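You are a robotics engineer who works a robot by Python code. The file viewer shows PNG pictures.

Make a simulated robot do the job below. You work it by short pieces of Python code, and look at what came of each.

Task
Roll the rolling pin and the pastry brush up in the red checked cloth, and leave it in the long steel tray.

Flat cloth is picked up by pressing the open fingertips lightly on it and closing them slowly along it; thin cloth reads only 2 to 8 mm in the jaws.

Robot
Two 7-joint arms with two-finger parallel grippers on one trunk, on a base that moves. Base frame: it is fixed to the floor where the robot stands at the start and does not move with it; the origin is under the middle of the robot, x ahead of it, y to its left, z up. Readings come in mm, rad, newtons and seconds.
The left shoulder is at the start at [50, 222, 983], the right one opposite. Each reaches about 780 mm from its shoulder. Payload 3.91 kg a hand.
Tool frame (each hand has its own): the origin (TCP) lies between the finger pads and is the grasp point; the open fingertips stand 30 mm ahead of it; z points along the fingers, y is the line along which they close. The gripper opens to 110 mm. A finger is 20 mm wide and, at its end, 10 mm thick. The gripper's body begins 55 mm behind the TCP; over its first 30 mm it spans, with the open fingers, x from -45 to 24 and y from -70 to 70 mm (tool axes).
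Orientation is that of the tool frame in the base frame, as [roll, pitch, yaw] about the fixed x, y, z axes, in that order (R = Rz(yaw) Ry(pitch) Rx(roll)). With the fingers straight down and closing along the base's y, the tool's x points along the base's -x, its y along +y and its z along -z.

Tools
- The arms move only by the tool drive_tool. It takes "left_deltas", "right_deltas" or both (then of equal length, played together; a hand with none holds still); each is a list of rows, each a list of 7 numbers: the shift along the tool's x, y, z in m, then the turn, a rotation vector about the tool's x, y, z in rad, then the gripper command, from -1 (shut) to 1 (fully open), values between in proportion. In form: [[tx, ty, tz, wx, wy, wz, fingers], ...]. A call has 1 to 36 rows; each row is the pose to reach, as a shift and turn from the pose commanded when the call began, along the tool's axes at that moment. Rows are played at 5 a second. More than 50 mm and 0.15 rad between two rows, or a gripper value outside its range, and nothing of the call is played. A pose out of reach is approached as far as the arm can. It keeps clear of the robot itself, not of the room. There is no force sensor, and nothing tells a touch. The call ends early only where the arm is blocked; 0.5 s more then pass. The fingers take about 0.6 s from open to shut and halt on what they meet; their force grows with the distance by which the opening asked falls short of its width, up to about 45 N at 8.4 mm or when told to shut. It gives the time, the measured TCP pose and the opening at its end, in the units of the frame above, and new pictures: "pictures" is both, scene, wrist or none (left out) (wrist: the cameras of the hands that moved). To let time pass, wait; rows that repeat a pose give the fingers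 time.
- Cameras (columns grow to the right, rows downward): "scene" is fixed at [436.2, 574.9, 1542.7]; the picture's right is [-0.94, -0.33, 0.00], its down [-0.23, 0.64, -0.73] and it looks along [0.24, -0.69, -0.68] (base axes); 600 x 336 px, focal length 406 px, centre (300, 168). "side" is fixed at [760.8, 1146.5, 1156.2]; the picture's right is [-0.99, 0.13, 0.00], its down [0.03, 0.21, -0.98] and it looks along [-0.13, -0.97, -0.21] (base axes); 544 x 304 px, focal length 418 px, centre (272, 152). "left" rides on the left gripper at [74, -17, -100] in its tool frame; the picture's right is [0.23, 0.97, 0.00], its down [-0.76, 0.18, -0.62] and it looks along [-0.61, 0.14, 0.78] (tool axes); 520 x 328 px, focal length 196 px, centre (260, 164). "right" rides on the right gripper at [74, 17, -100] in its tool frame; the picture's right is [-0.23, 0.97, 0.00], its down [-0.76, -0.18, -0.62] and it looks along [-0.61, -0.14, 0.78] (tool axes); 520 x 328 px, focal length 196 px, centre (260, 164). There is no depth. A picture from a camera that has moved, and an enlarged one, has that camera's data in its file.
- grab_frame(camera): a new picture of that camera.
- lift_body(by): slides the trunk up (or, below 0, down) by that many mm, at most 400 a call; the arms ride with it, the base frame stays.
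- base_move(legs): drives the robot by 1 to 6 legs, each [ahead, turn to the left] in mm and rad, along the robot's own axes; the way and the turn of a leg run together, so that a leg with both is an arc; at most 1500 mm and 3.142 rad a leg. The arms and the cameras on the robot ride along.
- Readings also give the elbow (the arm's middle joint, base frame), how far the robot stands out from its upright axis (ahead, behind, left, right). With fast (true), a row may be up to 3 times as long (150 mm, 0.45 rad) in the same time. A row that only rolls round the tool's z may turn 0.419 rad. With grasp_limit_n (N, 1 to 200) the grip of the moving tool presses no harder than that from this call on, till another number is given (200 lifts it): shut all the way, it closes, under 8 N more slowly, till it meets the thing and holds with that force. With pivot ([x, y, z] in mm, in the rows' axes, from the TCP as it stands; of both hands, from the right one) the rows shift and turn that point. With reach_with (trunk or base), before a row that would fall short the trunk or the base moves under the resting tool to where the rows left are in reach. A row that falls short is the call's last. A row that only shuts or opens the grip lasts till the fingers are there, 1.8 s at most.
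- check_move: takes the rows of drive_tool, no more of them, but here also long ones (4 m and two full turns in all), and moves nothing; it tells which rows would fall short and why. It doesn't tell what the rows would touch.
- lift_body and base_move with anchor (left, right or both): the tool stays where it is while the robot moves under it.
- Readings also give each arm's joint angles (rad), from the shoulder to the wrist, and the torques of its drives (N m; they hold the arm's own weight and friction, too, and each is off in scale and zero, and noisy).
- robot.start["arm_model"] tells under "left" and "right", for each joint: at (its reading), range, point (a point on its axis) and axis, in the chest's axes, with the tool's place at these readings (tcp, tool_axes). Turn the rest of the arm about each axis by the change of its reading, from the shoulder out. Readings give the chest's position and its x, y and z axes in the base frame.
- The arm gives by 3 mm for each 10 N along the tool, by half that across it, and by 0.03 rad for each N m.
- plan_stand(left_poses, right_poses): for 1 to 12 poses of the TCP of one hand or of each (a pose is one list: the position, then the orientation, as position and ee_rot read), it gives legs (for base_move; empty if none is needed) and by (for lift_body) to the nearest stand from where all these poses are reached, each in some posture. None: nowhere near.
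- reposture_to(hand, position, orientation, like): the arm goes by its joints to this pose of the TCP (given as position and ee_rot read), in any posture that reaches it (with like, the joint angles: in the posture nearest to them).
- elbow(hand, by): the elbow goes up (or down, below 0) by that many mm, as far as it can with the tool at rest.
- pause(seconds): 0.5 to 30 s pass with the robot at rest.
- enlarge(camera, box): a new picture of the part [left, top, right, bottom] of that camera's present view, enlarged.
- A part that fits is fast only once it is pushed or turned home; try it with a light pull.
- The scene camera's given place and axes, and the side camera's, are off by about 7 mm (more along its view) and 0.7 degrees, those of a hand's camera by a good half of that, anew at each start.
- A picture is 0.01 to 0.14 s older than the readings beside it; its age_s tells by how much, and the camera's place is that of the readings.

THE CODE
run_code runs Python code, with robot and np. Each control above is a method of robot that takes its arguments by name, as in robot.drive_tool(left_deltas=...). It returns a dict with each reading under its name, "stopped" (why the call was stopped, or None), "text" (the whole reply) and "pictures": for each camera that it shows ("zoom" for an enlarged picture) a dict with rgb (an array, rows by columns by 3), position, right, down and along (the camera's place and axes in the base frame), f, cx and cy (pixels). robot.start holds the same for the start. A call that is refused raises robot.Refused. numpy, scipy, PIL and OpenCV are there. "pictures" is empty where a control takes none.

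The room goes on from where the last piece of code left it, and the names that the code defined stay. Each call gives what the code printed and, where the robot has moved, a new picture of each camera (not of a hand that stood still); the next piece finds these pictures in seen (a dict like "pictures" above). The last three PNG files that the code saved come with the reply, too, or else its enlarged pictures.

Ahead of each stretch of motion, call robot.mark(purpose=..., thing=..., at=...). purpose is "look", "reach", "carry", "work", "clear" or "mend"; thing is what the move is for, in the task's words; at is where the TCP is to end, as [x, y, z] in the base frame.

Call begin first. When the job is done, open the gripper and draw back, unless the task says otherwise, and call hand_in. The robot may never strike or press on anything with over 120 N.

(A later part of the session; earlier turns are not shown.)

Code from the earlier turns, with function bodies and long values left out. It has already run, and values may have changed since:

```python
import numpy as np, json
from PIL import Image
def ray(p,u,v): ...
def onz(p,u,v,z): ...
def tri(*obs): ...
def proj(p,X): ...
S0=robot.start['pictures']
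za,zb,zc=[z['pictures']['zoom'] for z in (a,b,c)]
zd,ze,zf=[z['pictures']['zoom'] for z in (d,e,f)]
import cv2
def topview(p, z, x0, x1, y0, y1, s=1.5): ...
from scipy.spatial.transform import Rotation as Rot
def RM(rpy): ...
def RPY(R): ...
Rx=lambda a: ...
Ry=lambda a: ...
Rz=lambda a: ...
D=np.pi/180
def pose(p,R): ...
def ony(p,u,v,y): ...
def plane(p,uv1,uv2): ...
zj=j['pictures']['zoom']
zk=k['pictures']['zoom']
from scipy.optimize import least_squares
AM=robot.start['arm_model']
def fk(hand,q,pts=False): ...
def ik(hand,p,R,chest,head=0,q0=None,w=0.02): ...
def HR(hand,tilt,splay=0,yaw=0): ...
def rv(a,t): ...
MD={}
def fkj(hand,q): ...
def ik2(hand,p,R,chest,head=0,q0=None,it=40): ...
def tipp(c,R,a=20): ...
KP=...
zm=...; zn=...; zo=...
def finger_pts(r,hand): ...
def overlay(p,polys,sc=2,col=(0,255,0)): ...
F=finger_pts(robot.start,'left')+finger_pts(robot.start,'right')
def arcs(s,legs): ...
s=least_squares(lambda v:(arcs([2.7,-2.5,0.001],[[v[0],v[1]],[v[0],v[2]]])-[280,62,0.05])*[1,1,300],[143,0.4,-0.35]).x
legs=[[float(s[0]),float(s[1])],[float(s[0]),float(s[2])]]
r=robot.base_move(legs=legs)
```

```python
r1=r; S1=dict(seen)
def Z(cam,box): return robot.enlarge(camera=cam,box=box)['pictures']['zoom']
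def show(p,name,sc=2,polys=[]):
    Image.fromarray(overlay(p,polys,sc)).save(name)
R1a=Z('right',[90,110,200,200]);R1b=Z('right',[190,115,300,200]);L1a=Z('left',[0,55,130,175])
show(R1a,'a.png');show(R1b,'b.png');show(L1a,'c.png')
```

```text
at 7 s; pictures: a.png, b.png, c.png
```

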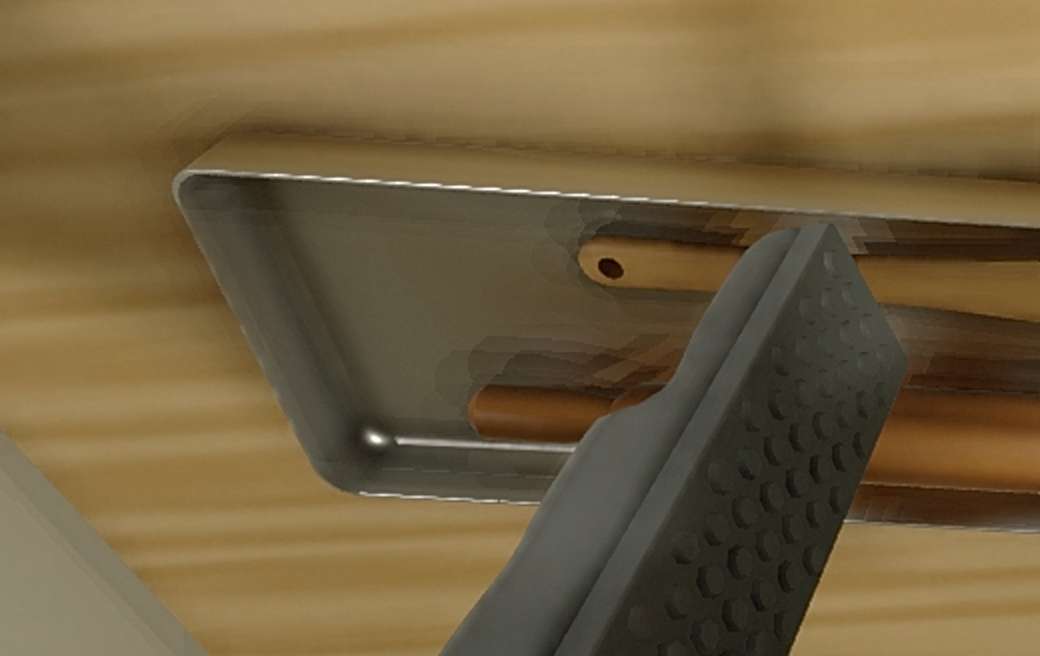

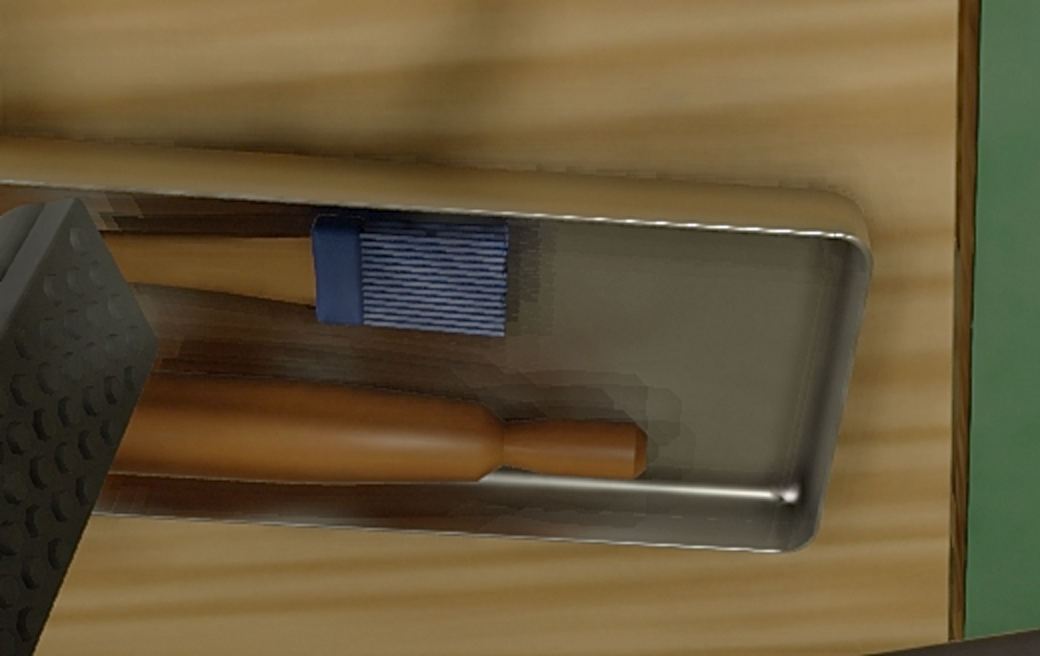

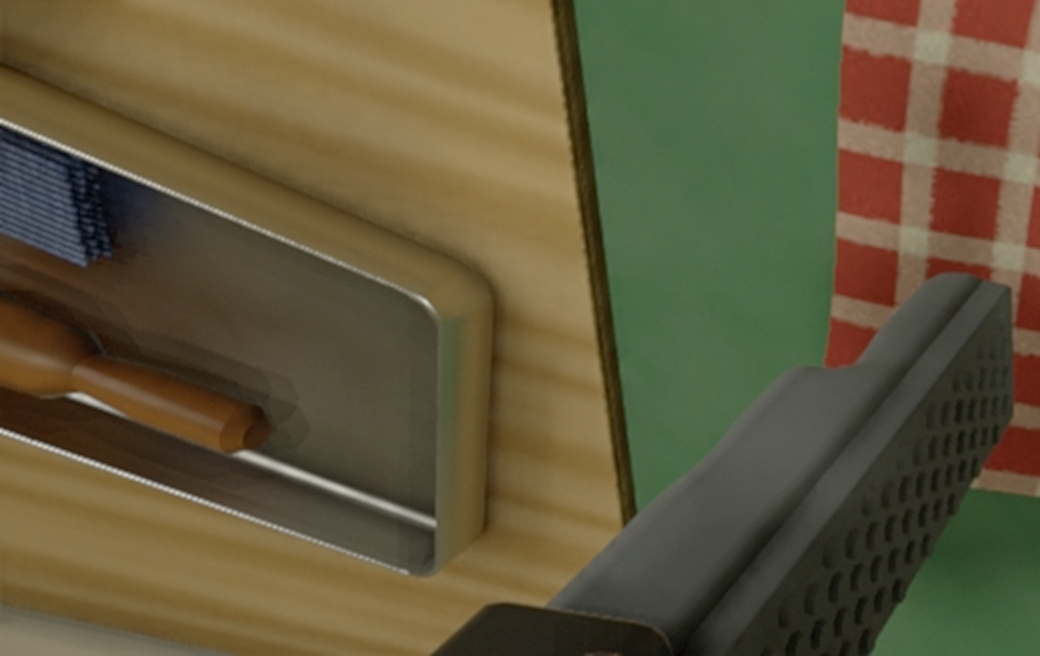

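```python
R1c=Z('right',[315,90,402,160]);R1d=Z('right',[440,100,520,165])
L1b=Z('left',[280,125,367,195]);L1c=Z('left',[350,10,437,70])
def tile(ps,name,nc=2):
    H=max(p['rgb'].shape[0] for p in ps);W=max(p['rgb'].shape[1] for p in ps)
    im=np.zeros((H*((len(ps)+nc-1)//nc),W*nc,3),'u1')
    for i,p in enumerate(ps):
        a=np.clip(255*(p['rgb']/255.)**0.7,0,255).astype('u1');im[i//nc*H:i//nc*H+a.shape[0],i%nc*W:i%nc*W+a.shape[1]]=a
    Image.fromarray(im).save(name);print(name,H,W)
tile([R1c,R1d,L1b,L1c],'a.png')
s1=Z('side',[245,95,305,150]);s2=Z('scene',[285,95,345,150])
tile([s1,s2],'b.png')
```

```text
a.png 328 520
b.png 336 600
at 7 s; pictures: a.png, b.png
```

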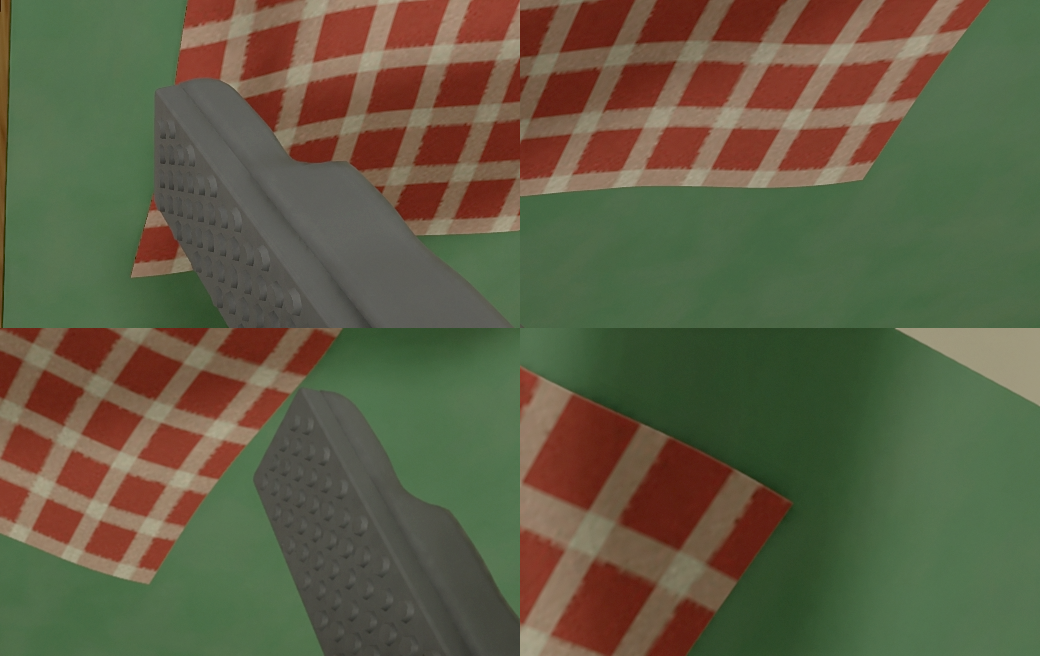

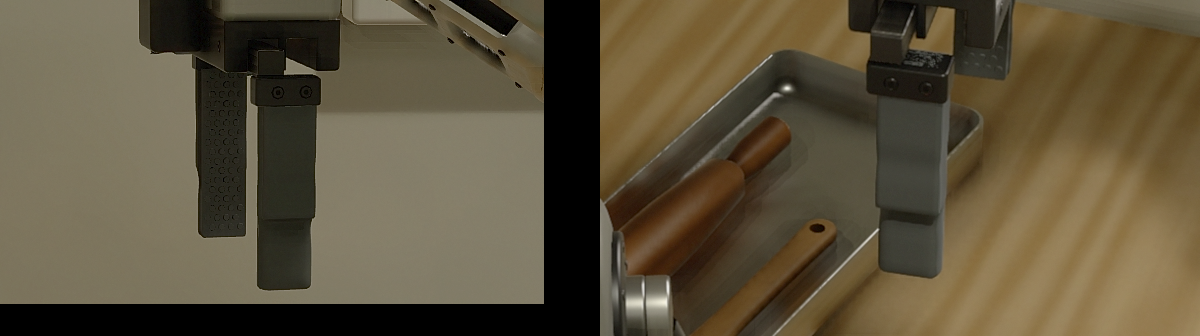

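```python
def tp(r,hand,x): return np.array(r[hand+'_position'])+RM(r[hand+'_ee_rot'])@np.array(x,float)
st=robot.start
OBS=[('scene',ze,'pinN',222,200),('side',zb,'pinN',162,184),('right',R1b,'pinN',643/2,451/2),('left',L1a,'pinN',257/2,433/2),
('scene',zf,'pinF',302,100),('side',zb,'pinF',264,87),('right',R1a,'pinF',473/2,411/2),
('scene',ze,'hole',508,32),('scene',zf,'hole',331,179),('side',zb,'hole',312,116),('right',R1a,'hole',305,134),
('scene',ze,'br1',318,187),('side',zb,'br1',234,175),('right',R1b,'br1',503/2,335/2),('left',L1a,'br1',42,133),
('scene',ze,'br2',363,207),('side',zb,'br2',279,176),('right',R1b,'br2',507/2,111),
('scene',ze,'fer',371,137),('right',R1b,'fer',159,161),('side',zb,'fer',252,156),
('scene',zd,'C1',217,68),('side',zc,'C1',96,71),('right',R1c,'C1',131,277),
('scene',zd,'C2',497,163),('side',zc,'C2',407,66),('left',zj,'C2',237,211),('right',zk,'C2',264,252),
('side',zc,'C3',54,237),('left',L1b,'C3',150,583-328),('right',R1d,'C3',863-520,180),
('side',zc,'C4',483,224),('left',L1c,'C4',793-520,503-328),
('side',zm,tp(st,'left',[0,65,30]),599/2,535/2),('side',zm,tp(st,'left',[0,-55,30]),227,232),('side',zm,tp(st,'right',[0,-55,30]),154,99.5),
('side',s1,tp(r1,'left',[0,65,30]),284,290),('side',s1,tp(r1,'left',[0,-55,30]),223,237),
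('scene',zo,tp(st,'left',[0,65,30]),398/1.5,424/1.5),('scene',s2,tp(r1,'right',[0,65,30]),308,275),('scene',s2,tp(r1,'right',[0,-55,30]),381,78),
('right',R1a,tp(r1,'right',[10,-55,30]),833/2,112),('right',R1a,tp(r1,'right',[-10,-55,30]),454,180),('right',R1c,tp(r1,'right',[10,55,30]),155,90),('right',R1c,tp(r1,'right',[-10,55,30]),155,205),
('left',L1a,tp(r1,'left',[10,-55,30]),1011/2,287/2),('left',L1a,tp(r1,'left',[-10,-55,30]),506,206),('left',L1b,tp(r1,'left',[10,55,30]),301,60),('left',L1b,tp(r1,'left',[-10,55,30]),253,152)]
CAMS=['scene','side','left','right'];CAL={c:np.zeros(6) for c in CAMS}
def corr(c,p,v=None):
    v=CAL[c] if v is None else v
    B=np.array([p['right'],p['down'],p['along']]).T
    B2=B@Rot.from_rotvec(v[3:]).as_matrix()
    q=dict(p);q['position']=np.array(p['position'])+B@v[:3];q['right'],q['down'],q['along']=B2.T
    return q
def BA(OBS,verbose=True):
    names=sorted({o[2] for o in OBS if isinstance(o[2],str)})
    X0=np.array([tri(*[(o[1],o[3],o[4]) for o in OBS if isinstance(o[2],str) and o[2]==n])[0] for n in names])
    def res(v):
        X=dict(zip(names,v[24:].reshape(-1,3)));out=[]
        for c,p,n,u,w in OBS:
            i=CAMS.index(c);q=corr(c,p,v[6*i:6*i+6]);x=X[n] if isinstance(n,str) else n
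            dist=np.linalg.norm(x-q['position']);uv=np.array(proj(q,x))
            sig=np.hypot(1.2,0.7*p['f']/dist)
            out+=list((uv-[u,w])/sig)
        for i,c in enumerate(CAMS):
            sp,sr=((5,5,9),0.008) if i<2 else ((2.5,2.5,3),0.005)
            out+=list(v[6*i:6*i+3]/np.array(sp))+list(v[6*i+3:6*i+6]/sr)
        return np.array(out)
    s=least_squares(res,np.r_[np.zeros(24),X0.ravel()],loss='soft_l1',x_scale=np.r_[np.tile([1,1,1,.002,.002,.002],4),np.ones(X0.size)])
    for i,c in enumerate(CAMS):CAL[c]=s.x[6*i:6*i+6]
    X=dict(zip(names,s.x[24:].reshape(-1,3)))
    if verbose:
        for c in CAMS:print(c,CAL[c][:3].round(1),(CAL[c][3:]/D).round(2))
        for n in names:print(n,X[n].round(1))
        e=np.linalg.norm(res(s.x)[:2*len(OBS)].reshape(-1,2),axis=1);print(e.round(1))
    return X
X=BA(OBS)
```

```text
scene [-0.4  2.7 11.9] [0.59 0.01 0.42]
side [-4.4 -0.1 -1. ] [-0.03 -0.01 -0.3 ]
left [ 1.6  2.3 -0.2] [ 0.15 -0.38  0.31]
right [-2.5 -2.2  2. ] [-0.13 -0.04 -0.07]
C1 [838.3  25.9 759.6]
C2 [537.2  43.4 759.1]
C3 [848.8 367.8 761. ]
C4 [549.  384.6 761.1]
br1 [ 825.  -184.6  774.5]
br2 [ 790.6 -176.8  774.1]
fer [ 812.6 -240.6  773.3]
hole [ 765.7 -373.7  771.8]
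pinF [ 807.2 -437.   782.4]
pinN [ 874.  -148.3  779.5]
[1.1 0.8 0.1 0.5 0.5 0.2 0.3 0.5 0.3 0.8 0.6 0.5 0.5 0.5 0.4 1.1 0.9 5.1
 0.5 0.3 0.3 0.2 0.2 0.1 0.2 1.8 1.6 0.5 0.3 0.7 0.3 0.4 0.2 0.5 0.2 0.9
 0.1 0.6 0.4 1.1 0.4 0.8 1.2 0.6 0.3 0.6 1.9 0.5 0.9]
at 7 s; pictures: none, as the robot has not moved
```

```python
OBS=[o for o in OBS if not(o[0]=='right' and isinstance(o[2],str) and o[2]=='br2')]
X=BA(OBS,False)
cRa,cRb,cLa=corr('right',R1a),corr('right',R1b),corr('left',L1a);cze,czf,cza,czb=corr('scene',ze),corr('scene',zf),corr('scene',za),corr('side',zb)
def line_isect(p1,a1,b1,p2,uvs):
    o,n=plane(p1,a1,b1);out=[]
    for uv in uvs:
        o2,d=ray(p2,*uv);out.append(o2+d*((o-o2)@n)/(d@n))
    return np.array(out).round(1)
print('near rim',line_isect(cza,(240,285),(447,73),cRa,[(110,86),(500,113)]),line_isect(cza,(240,285),(447,73),cRb,[(5,91),(410,117)]))
print('far rim',line_isect(cza,(133,234),(352,40),cRa,[(180,247),(500,265)]),line_isect(cza,(133,234),(352,40),cRb,[(60,258),(390,276)]))
for zr in (789,):
    print('ends',onz(cRb,435,140,zr).round(),onz(cRb,410,260,zr).round(),onz(cRa,89,100,zr).round(),onz(cRa,155,230,zr).round())
print({k:v.round(1) for k,v in X.items()})
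# pin profile
A_,B_=X['pinN'],X['pinF'];ax=(B_-A_)/np.linalg.norm(B_-A_);print('len',np.linalg.norm(B_-A_),'yaw',np.arctan2(-ax[0],-ax[1])/D)
def raydist(p,u,v):
    o,d=ray(p,u,v);n=np.cross(d,ax);n/=np.linalg.norm(n);dist=(o-A_)@n
    M=np.array([d,-ax,n]).T;s=np.linalg.solve(M,A_-o);return round(s[1]),round(dist,1)
for u,v1,v2 in [(630,423,479),(560,421,476),(505,427,467),(470,404,480),(400,394,483),(300,384,484),(200,377,481),(150,376,477)]:
    print(raydist(cRb,u/2,v1/2),raydist(cRb,u/2,v2/2))
print('brush',[onz(cRb,u/2,v/2,772).round() for u,v in[(312,238),(316,304),(200,236),(200,290),(135,235),(135,284)]],[onz(cRa,u/2,v/2,772).round() for u,v in[(580,258),(700,239),(700,289),(900,256),(900,304)]])
print('bristle bottom',tri((cze,320,198),(czb,234,186))) 
```

```text
near rim [[ 759.2 -567.2  675.9]
 [ 904.6 -336.6  535.7]] [[ 808.7 -375.   666.1]
 [ 838.4  -82.9  719.2]]
far rim [[ 832.2 -489.8  787.8]
 [ 881.4 -279.   785.9]] [[ 869.2 -320.8  789.2]
 [ 921.5 -108.1  784.1]]
ends [810. -73. 789.] [904. -94. 789.] [ 716. -475.  789.] [ 815. -496.  789.]
{'C1': array([838.4,  26. , 759.6]), 'C2': array([537.3,  43.4, 759.1]), 'C3': array([848.7, 367.8, 761. ]), 'C4': array([549. , 384.6, 761.1]), 'br1': array([ 825. , -184.6,  774.5]), 'br2': array([ 790.9, -174.5,  775.9]), 'fer': array([ 812.6, -240.6,  773.3]), 'hole': array([ 765.7, -373.7,  771.7]), 'pinF': array([ 807.2, -437. ,  782.3]), 'pinN': array([ 874.1, -148.3,  779.5])}
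len 296.31765403724364 yaw 13.043202931810264
(5, np.float64(9.0)) (4, np.float64(-9.1))
(28, np.float64(8.3)) (26, np.float64(-9.5))
(45, np.float64(5.3)) (44, np.float64(-7.6))
(57, np.float64(12.0)) (55, np.float64(-12.4))
(79, np.float64(13.9)) (77, np.float64(-14.6))
(111, np.float64(15.2)) (109, np.float64(-16.7))
(143, np.float64(15.5)) (141, np.float64(-17.5))
(159, np.float64(14.9)) (156, np.float64(-17.2))
brush [array([ 783., -235.,  772.]), array([ 807., -240.,  772.]), array([ 778., -267.,  772.]), array([ 797., -274.,  772.]), array([ 775., -286.,  772.]), array([ 792., -292.,  772.])] [array([ 761., -381.,  772.]), array([ 760., -341.,  772.]), array([ 778., -349.,  772.]), array([ 775., -281.,  772.]), array([ 792., -288.,  772.])]
bristle bottom (array([ 824.4, -183.1,  766.4]), [0.4, 0.4])
at 7 s; pictures: none, as the robot has not moved
```

```python
TY=13.2*D
eu=np.array([np.sin(TY),np.cos(TY),0]);ev=np.array([np.cos(TY),-np.sin(TY),0])
PC=(X['pinN']+X['pinF'])/2
def tc(p): return np.array([(p-PC)@eu,(p-PC)@ev,p[2]]).round(1)
for zr in(786,789):
    print(zr,'near',[tc(onz(cRa,*uv,zr)) for uv in[(110,86),(500,113)]],[tc(onz(cRb,*uv,zr)) for uv in[(5,91),(410,117)]],[tc(onz(cza,*uv,zr)) for uv in[(240,285),(447,73)]])
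    print(zr,'far',[tc(onz(cRa,*uv,zr)) for uv in[(180,247),(500,265)]],[tc(onz(cRb,*uv,zr)) for uv in[(60,258),(390,276)]],[tc(onz(cza,*uv,zr)) for uv in[(133,234),(352,40)]])
    print('ends',tc(onz(cRb,435,140,zr)),tc(onz(cRb,410,260,zr)),tc(onz(cRa,89,100,zr)),tc(onz(cRa,155,230,zr)))
print('brush',[tc(onz(cRb,u/2,v/2,772)) for u,v in[(312,238),(316,304),(200,236),(200,290),(135,235),(135,284)]],[tc(onz(cRa,u/2,v/2,772)) for u,v in[(580,258),(700,239),(700,289)]])
print({k:tc(X[k]) for k in('br1','br2','fer','hole','pinN','pinF')})

from scipy.interpolate import PchipInterpolator
from scipy.spatial.transform import Slerp
CMD={};GAP={'left':110.,'right':110.};LAST={'r':r1}
def sync(r,hands=('left','right')):
    for h in hands: CMD[h]=(np.array(r[h+'_position'],float),RM(r[h+'_ee_rot']))
sync(r1)
def g2c(g): return float(np.clip(g/55-1,-1,1))
def mkrows(h,seq):
    p0,R0_=CMD[h];rows=[]
    for p,R,g in seq:
        rows.append([float(x) for x in np.r_[R0_.T@(np.array(p)-p0)/1000,Rot.from_matrix(R0_.T@R).as_rotvec()]]+[g2c(g)])
    return rows
def path(h,wps):
    """wps: list of (n_rows, pos, R, gap); smooth monotone spline through them, at rest at both ends"""
    p0,Rs=CMD[h];t=[0];P=[p0];V=[np.zeros(3)];G=[GAP[h]]
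    for n,p,R,g in wps:
        t.append(t[-1]+n);P.append(np.array(p,float));V.append(Rot.from_matrix(R@Rs.T).as_rotvec());G.append(g)
    Y=np.c_[np.array(P),np.array(V),G]
    tt=[-1]+t+[t[-1]+1];Y=np.vstack([Y[0],Y,Y[-1]])
    f=PchipInterpolator(tt,Y,axis=0)
    out=[]
    for k in range(1,t[-1]+1):
        y=f(k);out.append((y[:3],Rot.from_rotvec(y[3:6]).as_matrix()@Rs,y[6]))
    return out
def steps(h,seq):
    pr=CMD[h];a=[];b=[]
    for p,R,g in seq:
        a.append(np.linalg.norm(p-pr[0]));b.append(np.linalg.norm(Rot.from_matrix(R@pr[1].T).as_rotvec()));pr=(p,R)
    return len(seq),round(max(a),1),round(max(b),3)
def check(**seqs):
    for h,s in seqs.items():print(h,'rows, max step',steps(h,s))
    print(robot.check_move(**{h+'_deltas':mkrows(h,s) for h,s in seqs.items()})['text'])
def go(kw={},**seqs):
    r=robot.drive_tool(**{h+'_deltas':mkrows(h,s) for h,s in seqs.items()},**kw)
    for h,s in seqs.items():
        CMD[h]=(np.array(s[-1][0],float),s[-1][1]);GAP[h]=s[-1][2]
        p=np.array(r[h+'_position']);R=RM(r[h+'_ee_rot'])
        print(h,'at',p,'err',(p-CMD[h][0]).round(1),'rot err',Rot.from_matrix(R@CMD[h][1].T).as_rotvec().round(3),'gap',r[h+'_finger_gap'],'q',r[h+'_joint angles'],'tq',r[h+'_joint torques'])
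    print('t',r['clock'],'chest',r['chest position'],'stopped',r['stopped'])
    if r['stopped']: print(r['text']);sync(r,seqs.keys())
    LAST['r']=r
    return r
```

```text
786 near [array([-192.2,  -88.4,  786. ]), array([ 31.1, -89.8, 786. ])] [array([-36.7, -89.9, 786. ]), array([190.3, -92.8, 786. ])] [array([196.6, -93.7, 786. ]), array([-195.5,  -89.5,  786. ])]
786 far [array([-195.5,   38.6,  786. ]), array([ 22.7,  36.5, 786. ])] [array([-22.1,  37.4, 786. ]), array([197.8,  34.8, 786. ])] [array([196.5,  35.1, 786. ]), array([-194.9,   38.3,  786. ])]
ends [207.4 -78.3 786. ] [208.8  18.8 786. ] [-208.2  -77.6  786. ] [-206.9   24.   786. ]
789 near [array([-189.6,  -90.3,  789. ]), array([ 31.8, -91.8, 789. ])] [array([-35.5, -91.9, 789. ]), array([189.7, -94.7, 789. ])] [array([198.8, -95.7, 789. ]), array([-191.7,  -91.5,  789. ])]
789 far [array([-192.9,   35.6,  789. ]), array([ 23.4,  33.5, 789. ])] [array([-20.9,  34.4, 789. ]), array([197.1,  31.8, 789. ])] [array([198.7,  32.6, 789. ]), array([-191.1,   35.8,  789. ])]
ends [206.6 -80.3 789. ] [208.   15.9 789. ] [-205.5  -79.6  789. ] [-204.2   21.1  789. ]
brush [array([ 43.3, -69.1, 772. ]), array([ 43.4, -44.9, 772. ]), array([ 10.3, -66.9, 772. ]), array([  8.5, -47.1, 772. ]), array([ -8.9, -65.6, 772. ]), array([-10.9, -47.6, 772. ])] [array([-104.2,  -57.3,  772. ]), array([-65.3, -67.8, 772. ]), array([-69. , -48.6, 772. ])]
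{'br1': array([101.6, -39.9, 774.5]), 'br2': array([103.7, -75.4, 775.9]), 'fer': array([ 44.3, -39.2, 773.3]), 'hole': array([-96. , -54.4, 771.7]), 'pinN': array([ 1.482e+02, -4.000e-01,  7.795e+02]), 'pinF': array([-1.482e+02,  4.000e-01,  7.823e+02])}
at 7 s; pictures: none, as the robot has not moved
```

```python
def TP(u,v,z): p=PC+u*eu+v*ev;p[2]=z;return p
Rg=HR('right',0,0,-13.2)
pb=TP(20,-56.5,845);print(pb)
Rm=Rot.from_rotvec(0.55*Rot.from_matrix(Rg@CMD['right'][1].T).as_rotvec()).as_matrix()@CMD['right'][1]
sR=path('right',[(9,[705,-195,925],Rm,60),(8,pb,Rg,34)])
check(right=sR)
```

```text
[ 790.18859739 -260.27348845  845.        ]
right rows, max step (17, np.float64(24.9), np.float64(0.153))
every row is in reach
at 7 s; pictures: scene, side
```

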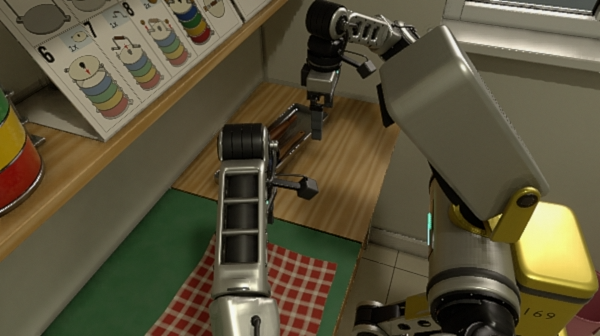

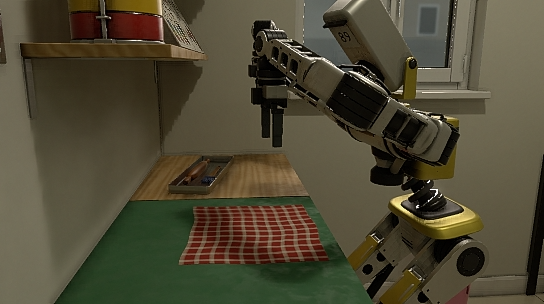

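```python
sR=path('right',[(10,[705,-195,925],Rm,60),(8,pb,Rg,34)]);print(steps('right',sR))
robot.mark(purpose='reach',thing='pastry brush',at=[790,-260,795])
r2=go(right=sR)
R2=Z('right',[130,0,390,200]);cR2=corr('right',R2)
def box(u0,u1,v0,v1,z): return [TP(u0,v0,z),TP(u1,v0,z),TP(u1,v1,z),TP(u0,v1,z)]
foot=[[x+[0,0,772-x[2]] for x in f] for f in finger_pts(r2,'right')]
show(cR2,'a.png',2,[box(-104,44,-66,-48,772),box(44,103,-75,-39,774),box(-90,90,-17,17,781),box(-100,100,-92,35,787)]+foot+finger_pts(r2,'right'))
```

```text
(18, np.float64(22.4), np.float64(0.141))
right at [ 790.1 -258.   844.7] err [-0.1  2.3 -0.3] rot err [-0.001  0.002 -0.001] gap 34.3 q [1.962, 0.979, -1.986, 1.414, -1.344, 1.522, -0.866] tq [8.75, -3.53, 4.12, -0.39, -0.04, 0.13, 0.09]
t 11.3 chest [263.7, 63.9, 984.2] stopped None
at 11 s; pictures: scene, right, side, a.png
```

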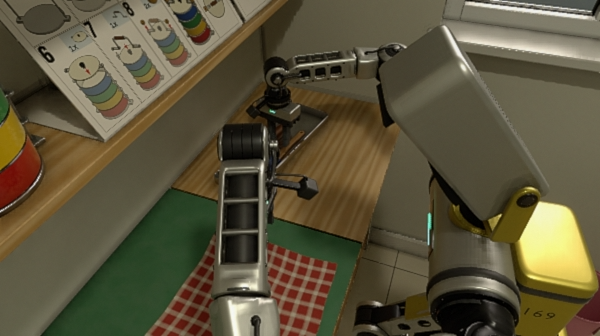

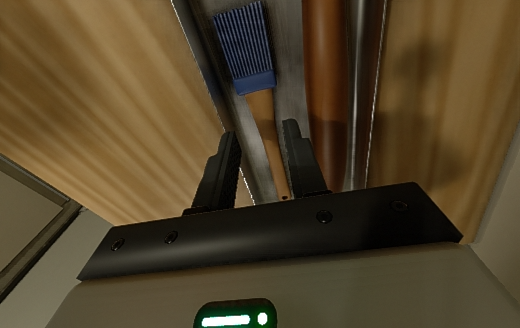

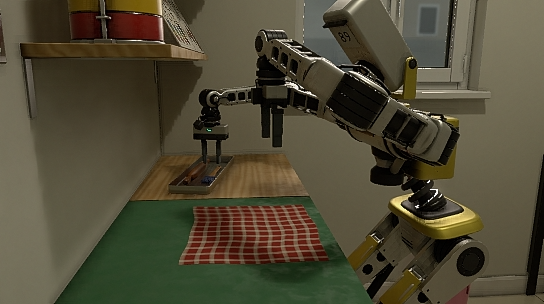

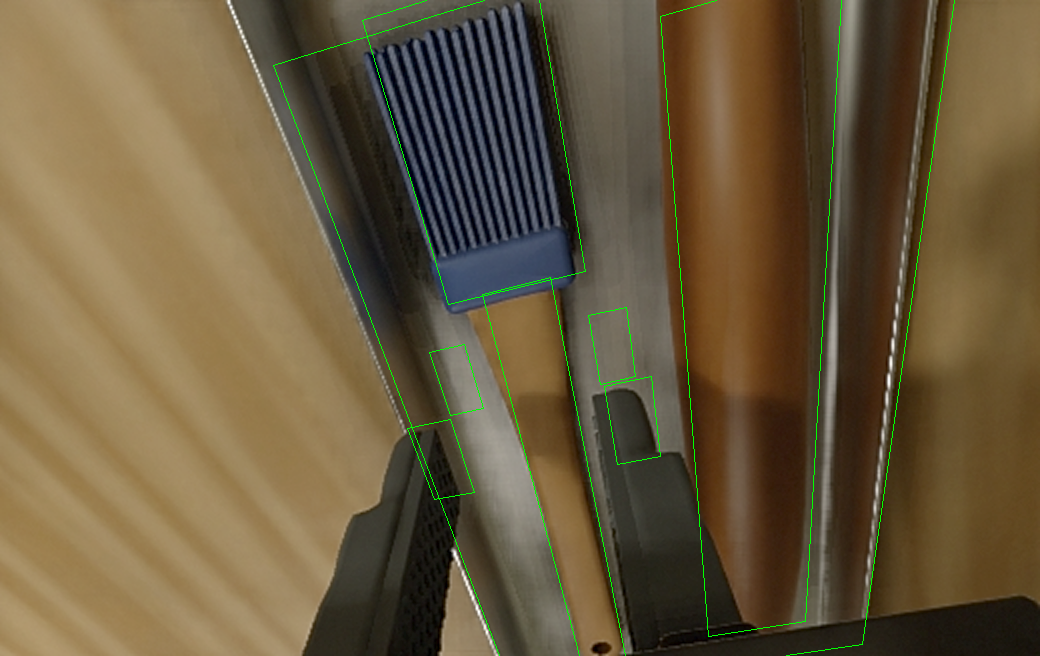

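```python
gf=robot.grab_frame(camera='right');print(gf['text']);print([k for k in gf.keys()])
print({k:v for k,v in gf['pictures']['right'].items() if k!='rgb'});print({k:v for k,v in R2.items() if k!='rgb'});print({k:v for k,v in seen['right'].items() if k!='rgb'})
for h in('left','right'):
  for rr,SS in((st,S0),(r1,S1)):
    R=RM(rr[h+'_ee_rot']);p=SS[h];print(h,(R.T@(p['position']-rr[h+'_position'])).round(1),(R.T@p['right']).round(4),(R.T@p['along']).round(4))
R2a=Z('right',[200,0,300,100]);R2b=Z('right',[205,105,325,205]);s3=Z('side',[180,135,240,195])
tile([R2a,R2b,s3],'a.png')
```

```text
taken
['stopped', 'text', 'taken', 'pictures']
{'position': array([ 822.4, -191.8,  945.3]), 'right': array([ 0.8956, -0.445 , -0.0026]), 'down': array([-0.3468, -0.7014,  0.6227]), 'along': array([-0.2789, -0.5567, -0.7824]), 'f': 196.5, 'cx': 260.0, 'cy': 164.0, 'age_s': 0.112}
{'position': array([ 822.4, -191.8,  945.3]), 'right': array([ 0.8956, -0.445 , -0.0026]), 'down': array([-0.3468, -0.7014,  0.6227]), 'along': array([-0.2789, -0.5567, -0.7824]), 'f': 322.3, 'cx': 260.0, 'cy': 269.0, 'age_s': 0.112}
{'position': array([ 822.4, -191.8,  945.3]), 'right': array([ 0.8956, -0.445 , -0.0026]), 'down': array([-0.3468, -0.7014,  0.6227]), 'along': array([-0.2789, -0.5567, -0.7824]), 'f': 196.5, 'cx': 260.0, 'cy': 164.0, 'age_s': 0.112}
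left [  74.4  -17.5 -100.2] [ 0.2272  0.9738 -0.0016] [-0.6074  0.143   0.7814]
left [  75.6  -17.9 -100. ] [2.270e-01 9.739e-01 2.000e-04] [-0.6076  0.1415  0.7815]
right [  72.3   17.4 -102. ] [-0.2281  0.9737 -0.002 ] [-0.6056 -0.1403  0.7832]
right [  73.5   19.  -101.3] [-0.228   0.9737 -0.0025] [-0.6062 -0.1399  0.7829]
a.png 328 544
at 11 s; pictures: a.png
```

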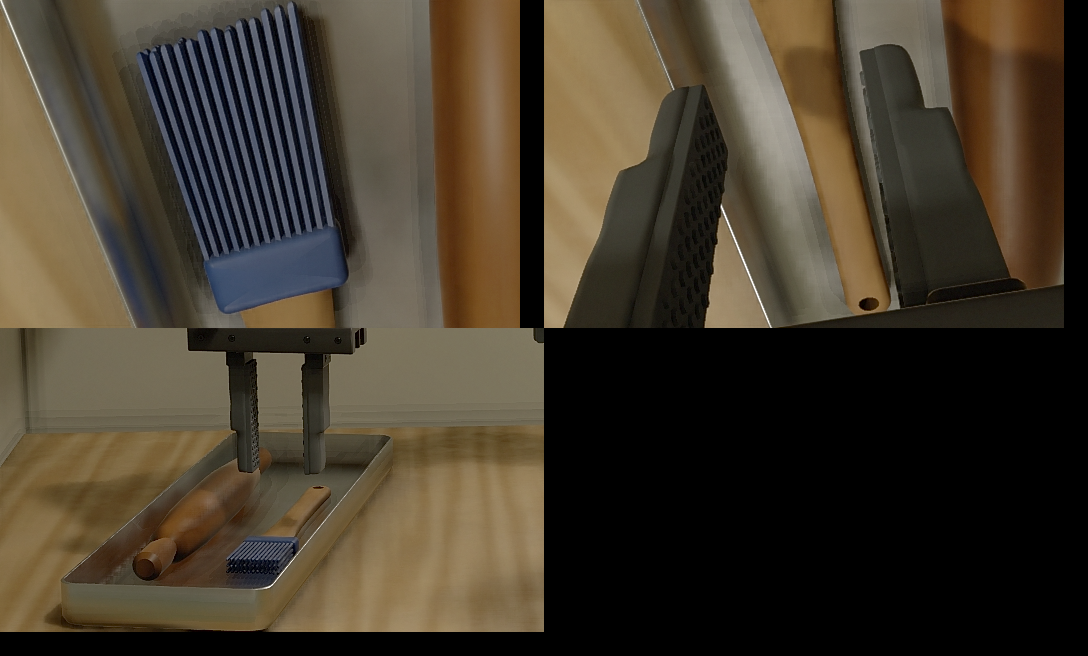

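```python
MOUNT={}
for h,s in(('left',1),('right',-1)):
    rt=np.array([0.2275*s,0.9738,0]);al=np.array([-0.6065,0.1417*s,0.7823]);al/=np.linalg.norm(al);rt-=al*(rt@al);rt/=np.linalg.norm(rt)
    MOUNT[h]=(np.array([74,-17.3*s,-100.]),np.array([rt,np.cross(al,rt),al]).T)
def toolfromcam(h,p):
    t,B=MOUNT[h];R=np.array([p['right'],p['down'],p['along']]).T@B.T
    return np.array(p['position'])-R@t,R
def ctp(h,p,x):
    t,R=toolfromcam(h,p);return t+R@np.array(x,float)
OBS=[o for o in OBS if isinstance(o[2],str) or o[0] in('scene','side')]
for h,p,x,u,v in [('right',R1a,[10,-55,30],833/2,112),('right',R1a,[-10,-55,30],454,180),('right',R1c,[10,55,30],155,90),('right',R1c,[-10,55,30],155,205),
('left',L1a,[10,-55,30],1011/2,287/2),('left',L1a,[-10,-55,30],506,206),('left',L1b,[10,55,30],301,60),('left',L1b,[-10,55,30],253,152),
('right',R2b,[10,-17.1,30],158,86),('right',R2b,[-10,-17.1,30],184,150),('right',R2b,[10,17.1,30],317,50)]:
    OBS.append((h,p,ctp(h,p,x),u,v))
pc_,Rc_=CMD['right']
OBS+=[('right',R2a,'br1',293,4),('right',R2a,'br2',139,55),('right',R2a,'fer',345,279),('right',R2b,'hole',325,304),
('side',s3,pc_+Rc_@[0,22,30],248,143),('side',s3,pc_+Rc_@[0,-22,30],315,145)]
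X=BA(OBS)
print({k:tc(X[k]) for k in('br1','br2','fer','hole','pinN','pinF')})
c=corr('right',R2);print('tool',toolfromcam('right',R2)[0],CMD['right'][0])
print('handle',[tc(onz(c,u/2,v/2,771.5)) for u,v in[(470,315),(548,295),(510,410),(567,395),(545,520),(592,510)]])
print('rim',[tc(onz(c,u/2,v/2,787)) for u,v in[(230,3),(405,425),(936,3),(868,580)]])
print('pin',[tc(onz(c,u/2,v/2,780)) for u,v in[(658,3),(799,3),(679,380),(809,380)]])
```

```text
scene [-1.8  7.  13.9] [0.9  0.15 0.37]
side [-4.5  2.1  1.8] [ 0.11  0.01 -0.17]
left [ 2.   1.  -0.6] [ 0.09 -0.66  0.27]
right [ 1.  -1.2 -0.2] [-0.   -0.57 -0.12]
C1 [837.2  24.8 760.8]
C2 [536.7  42.  759.7]
C3 [848.6 365.2 760.6]
C4 [549.  382.8 760.8]
br1 [ 823.8 -187.1  775.4]
br2 [ 790.7 -180.2  775.1]
fer [ 811.2 -241.6  775.2]
hole [ 764.6 -375.7  773.5]
pinF [ 806.2 -439.7  784. ]
pinN [ 872.4 -149.5  781.3]
[0.9 1.6 0.4 0.3 0.7 0.4 0.4 0.6 0.2 0.6 0.4 1.  0.6 1.  0.5 1.5 1.  0.3
 0.1 0.6 0.4 0.6 0.2 0.3 1.5 1.3 0.3 0.3 0.4 0.1 0.2 0.1 0.6 0.1 0.4 0.2
 0.7 0.2 1.  1.2 0.6 1.5 0.7 0.8 0.5 1.7 0.5 0.6 1.6 1.6 1.6 1.2 0.3 0.2
 0.1 0.8 2.1]
{'br1': array([ 99. , -40.5, 775.4]), 'br2': array([ 98.1, -74.3, 775.1]), 'fer': array([ 43. , -40.3, 775.2]), 'hole': array([-98.2, -55.1, 773.5]), 'pinN': array([146.6,  -1.8, 781.3]), 'pinF': array([-1.511e+02,  1.000e-01,  7.840e+02])}
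tool [ 788.35184964 -259.71227762  845.29212656] [ 790.18859739 -260.27348845  845.        ]
handle [array([ 38.9, -68.9, 771.5]), array([ 39.3, -47.4, 771.5]), array([  9.1, -65.3, 771.5]), array([ 10. , -47.9, 771.5]), array([-33.2, -63.7, 771.5]), array([-32.6, -47.7, 771.5])]
rim [array([111.2, -93.9, 787. ]), array([ 18.9, -92.2, 787. ]), array([ 80.2,  35.1, 787. ]), array([-69.4,  36.2, 787. ])]
pin [array([ 92.2, -14.3, 780. ]), array([ 85.8,  12.5, 780. ]), array([ 11.5, -17. , 780. ]), array([  3.5,  17.3, 780. ])]
at 11 s; pictures: none, as the robot has not moved
```

```python
pg=TP(20,-57,796.5)
sR=path('right',[(5,pg,Rg,34)]);sR+=[(pg,Rg,0)]
robot.mark(purpose='reach',thing='pastry brush',at=pg.round().tolist())
r3=go(dict(grasp_limit_n=20),right=sR)
tile([Z('right',[170,20,370,200]),Z('side',[180,145,240,195])],'a.png')
```

```text
right at [ 789.5 -259.8  796.7] err [-0.2  0.4  0.2] rot err [-0.003  0.002 -0.001] gap 23.5 q [1.866, 0.984, -2.0, 1.429, -1.382, 1.417, -0.857] tq [8.58, -3.46, 3.95, -0.45, -0.01, 0.16, 0.02]
t 13.6 chest [263.8, 63.9, 984.2] stopped None
a.png 328 544
at 14 s; pictures: scene, right, side, a.png
```

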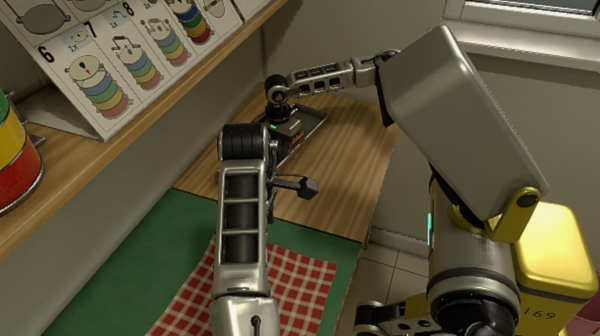

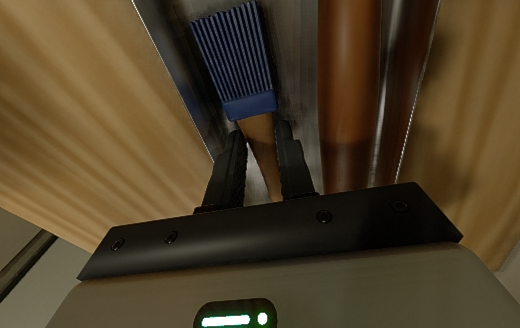

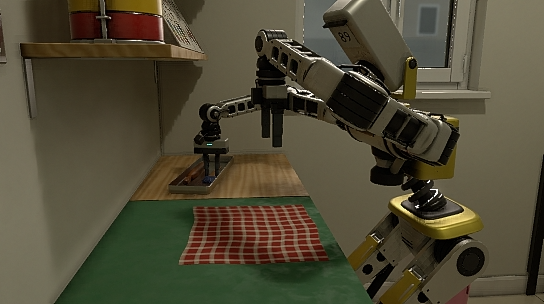

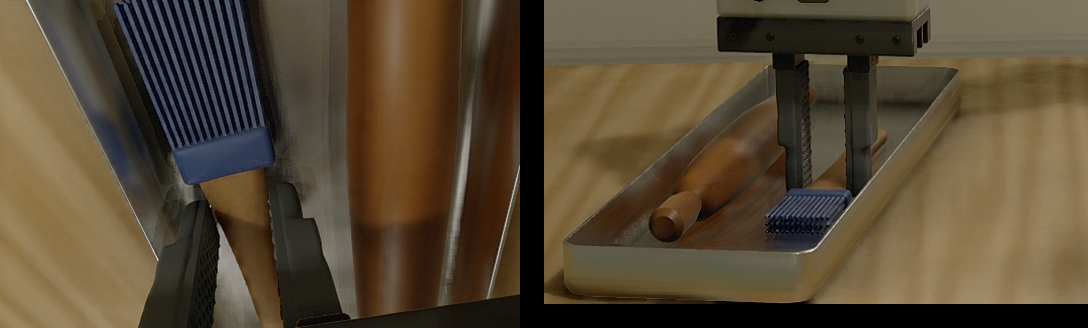

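```python
cL1=corr('left',S1['left'])
Image.fromarray(topview(cL1,760.5,490,880,-10,430,2.2)).save('a.png')
CH=np.array([263.8,63.9,984.]);HD=0.0877
CY=-2.4
for cz in(984,1050):
  for xr in(620,640,665):
    s=''
    for h_,y in(('left',283),('right',133)):
        s+=' | '+h_[0]
        for tl in(-40,-30,40,55):
            R=HR(h_,tl,24,CY);q,e,mg,el=ik2(h_,tipp([xr,y,782],R,22),R,np.r_[CH[:2],cz],HD)
            s+=' %d:%s'%(tl,('%.2f(j%d)'%(mg.min(),mg.argmin()+1) if e<2 else 'X%.0f'%e))
    print(cz,xr,s)
  for sp in (0,10):
    s=''
    for h_,y in(('left',328),('right',88)):
        s+=' | '+h_[0]
        for x,tl in((555,0),(685,25),(685,35),(685,45)):
            R=HR(h_,tl,sp if tl else 0,CY);q,e,mg,el=ik2(h_,tipp([x,y,800 if tl else 760],R,30),R,np.r_[CH[:2],cz],HD)
            s+=' %d:%s'%(tl,('%.2f(j%d)'%(mg.min(),mg.argmin()+1) if e<2 else 'X%.0f'%e))
    print('fold',cz,sp,s)
```

```text
984 620  | l -40:0.03(j4) -30:0.11(j4) 40:0.32(j6) 55:0.16(j6) | r -40:0.17(j4) -30:0.22(j4) 40:0.73(j6) 55:0.57(j6)
984 640  | l -40:0.10(j4) -30:0.18(j4) 40:0.30(j6) 55:0.12(j6) | r -40:0.22(j4) -30:0.28(j4) 40:0.68(j6) 55:0.51(j6)
984 665  | l -40:0.19(j4) -30:0.28(j4) 40:0.26(j6) 55:0.04(j6) | r -40:0.29(j4) -30:0.35(j4) 40:0.62(j6) 55:0.43(j6)
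fold 984 0  | l 0:0.17(j4) 25:0.29(j6) 35:0.17(j6) 45:0.00(j6) | r 0:0.42(j4) 25:0.41(j6) 35:0.29(j6) 45:0.12(j6)
fold 984 10  | l 0:0.17(j4) 25:0.30(j6) 35:0.18(j6) 45:0.01(j6) | r 0:0.42(j4) 25:0.52(j6) 35:0.40(j6) 45:0.27(j6)
1050 620  | l -40:0.12(j4) -30:0.18(j4) 40:0.38(j6) 55:0.21(j6) | r -40:0.16(j5) -30:0.28(j4) 40:0.76(j2) 55:0.59(j6)
1050 640  | l -40:0.19(j4) -30:0.25(j4) 40:0.35(j6) 55:0.16(j6) | r -40:0.16(j5) -30:0.34(j4) 40:0.72(j2) 55:0.53(j6)
1050 665  | l -40:0.27(j4) -30:0.34(j4) 40:0.31(j6) 55:0.07(j6) | r -40:0.17(j5) -30:0.39(j5) 40:0.66(j6) 55:0.44(j6)
fold 1050 0  | l 0:0.20(j4) 25:0.36(j6) 35:0.24(j6) 45:0.07(j6) | r 0:0.45(j4) 25:0.47(j6) 35:0.34(j6) 45:0.16(j6)
fold 1050 10  | l 0:0.20(j4) 25:0.37(j6) 35:0.25(j6) 45:0.08(j6) | r 0:0.45(j4) 25:0.59(j6) 35:0.46(j6) 45:0.31(j6)
at 14 s; pictures: a.png
```

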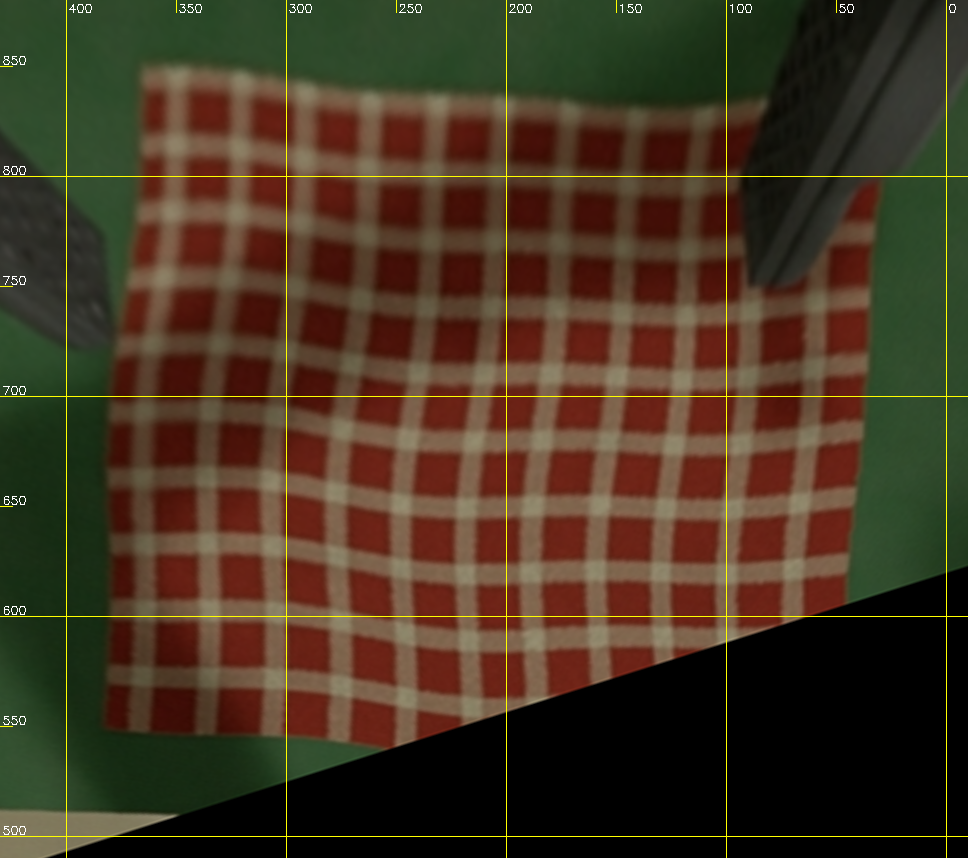

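```python
Rc=HR('right',0,0,CY);Rmid=HR('right',0,0,-8)
sR=path('right',[(4,[787,-255,848],Rg,0),(9,[700,10,868],Rmid,0),(8,[630,238,828],Rc,0),(4,[628.5,243,794],Rc,0)])
RL=CMD['left'][1]
sL=path('left',[(12,[590,470,930],RL,110)]);sL+=[sL[-1]]*(len(sR)-len(sL))
check(left=sL,right=sR)
```

```text
left rows, max step (25, np.float64(35.0), np.float64(0.0))
right rows, max step (25, np.float64(40.3), np.float64(0.016))
every row is in reach
at 14 s; pictures: scene, side
```

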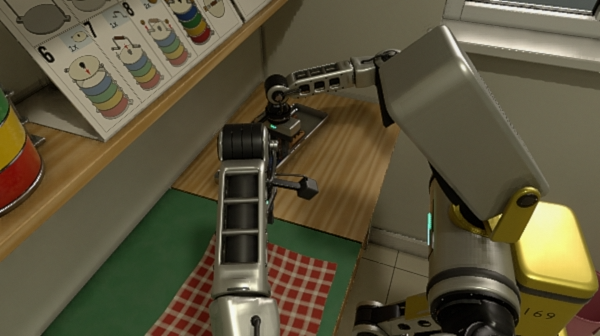

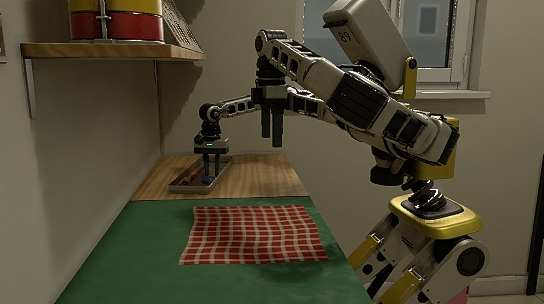

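```python
robot.mark(purpose='carry',thing='pastry brush',at=[628,243,794])
r4=go(left=sL,right=sR)
s4=Z('side',[225,195,325,255]);R4=Z('right',[170,0,370,200])
tile([R4,s4],'a.png')
```

```text
left at [588.3 469.3 930.1] err [-1.7 -0.7  0.1] rot err [0. 0. 0.] gap 110.3 q [2.002, 1.36, -1.585, 1.913, -1.339, 1.922, -2.546] tq [6.91, -4.54, 4.16, -0.73, 0.06, 0.01, 0.05]
right at [628.8 244.6 794.9] err [0.3 1.6 0.9] rot err [ 0.008  0.002 -0.002] gap 23.5 q [1.834, -0.248, -1.859, 1.285, -1.213, 1.311, 0.01] tq [9.05, 2.08, 3.58, -1.0, -0.09, 0.08, 0.05]
t 18.9 chest [264.6, 65.0, 982.2] stopped None
a.png 328 544
at 19 s; pictures: scene, right, left, side, a.png
```

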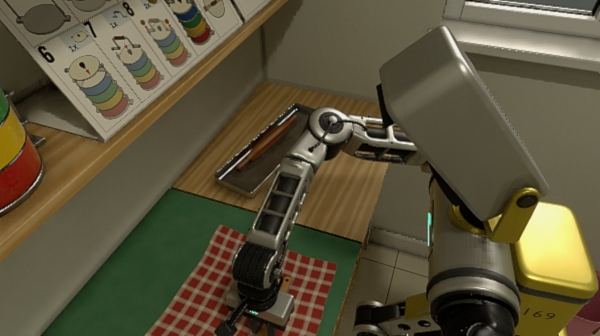

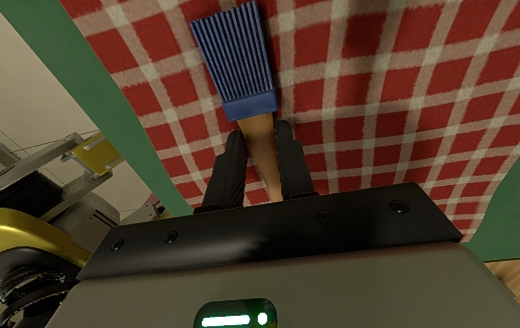

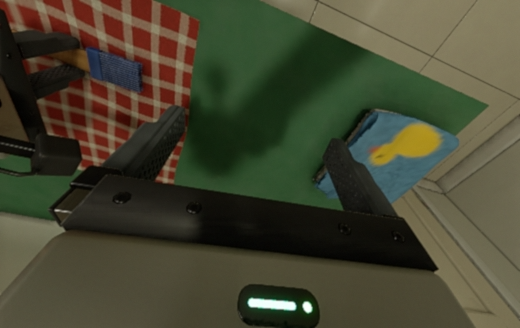

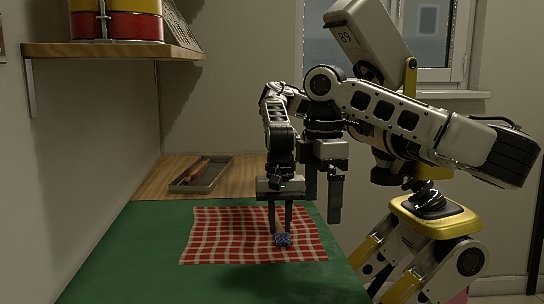

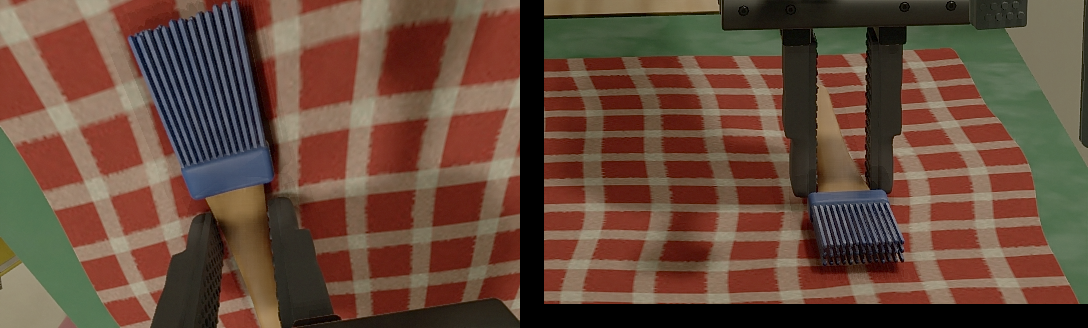

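```python
p0=CMD['right'][0].copy()
robot.mark(purpose='clear',thing='pastry brush',at=[628,243,794])
r=go(right=[(p0,Rc,36)])
pp=TP(-2,-1,848)
sR=path('right',[(3,p0+[2,-4,36],Rc,38),(8,[725,-20,865],Rmid,42),(10,pp,Rg,42)]);print(steps('right',sR))
robot.mark(purpose='reach',thing='rolling pin',at=TP(-2,-1,802).round().tolist())
r5=go(right=sR)
R5=Z('right',[130,0,390,200]);c=corr('right',R5)
fp=[[ctp('right',R5,[x,s*(21+t),30]) for x,t in((-10,0),(10,0),(10,10),(-10,10))] for s in(-1,1)]
foot=[[x+[0,0,784-x[2]] for x in f] for f in fp]
show(c,'a.png',2,[box(-90,90,-17,17,782),box(-100,100,-92,35,787)]+foot+fp)
```

```text
right at [628.6 244.7 794.9] err [0.1 1.7 0.9] rot err [ 0.001 -0.001 -0.002] gap 36.3 q [1.836, -0.255, -1.861, 1.278, -1.213, 1.318, 0.01] tq [9.1, 2.23, 3.54, -1.23, -0.01, 0.13, 0.0]
t 19.5 chest [264.6, 64.9, 982.2] stopped None
(21, np.float64(45.0), np.float64(0.016))
right at [ 840.2 -293.7  848.5] err [1.  0.7 0.5] rot err [0.003 0.004 0.004] gap 42.2 q [1.883, 0.843, -1.963, 1.038, -1.312, 1.545, -1.107] tq [10.22, -3.84, 3.65, -0.5, -0.07, 0.16, 0.05]
t 24.2 chest [264.5, 65.1, 983.4] stopped None
at 24 s; pictures: scene, right, side, a.png
```

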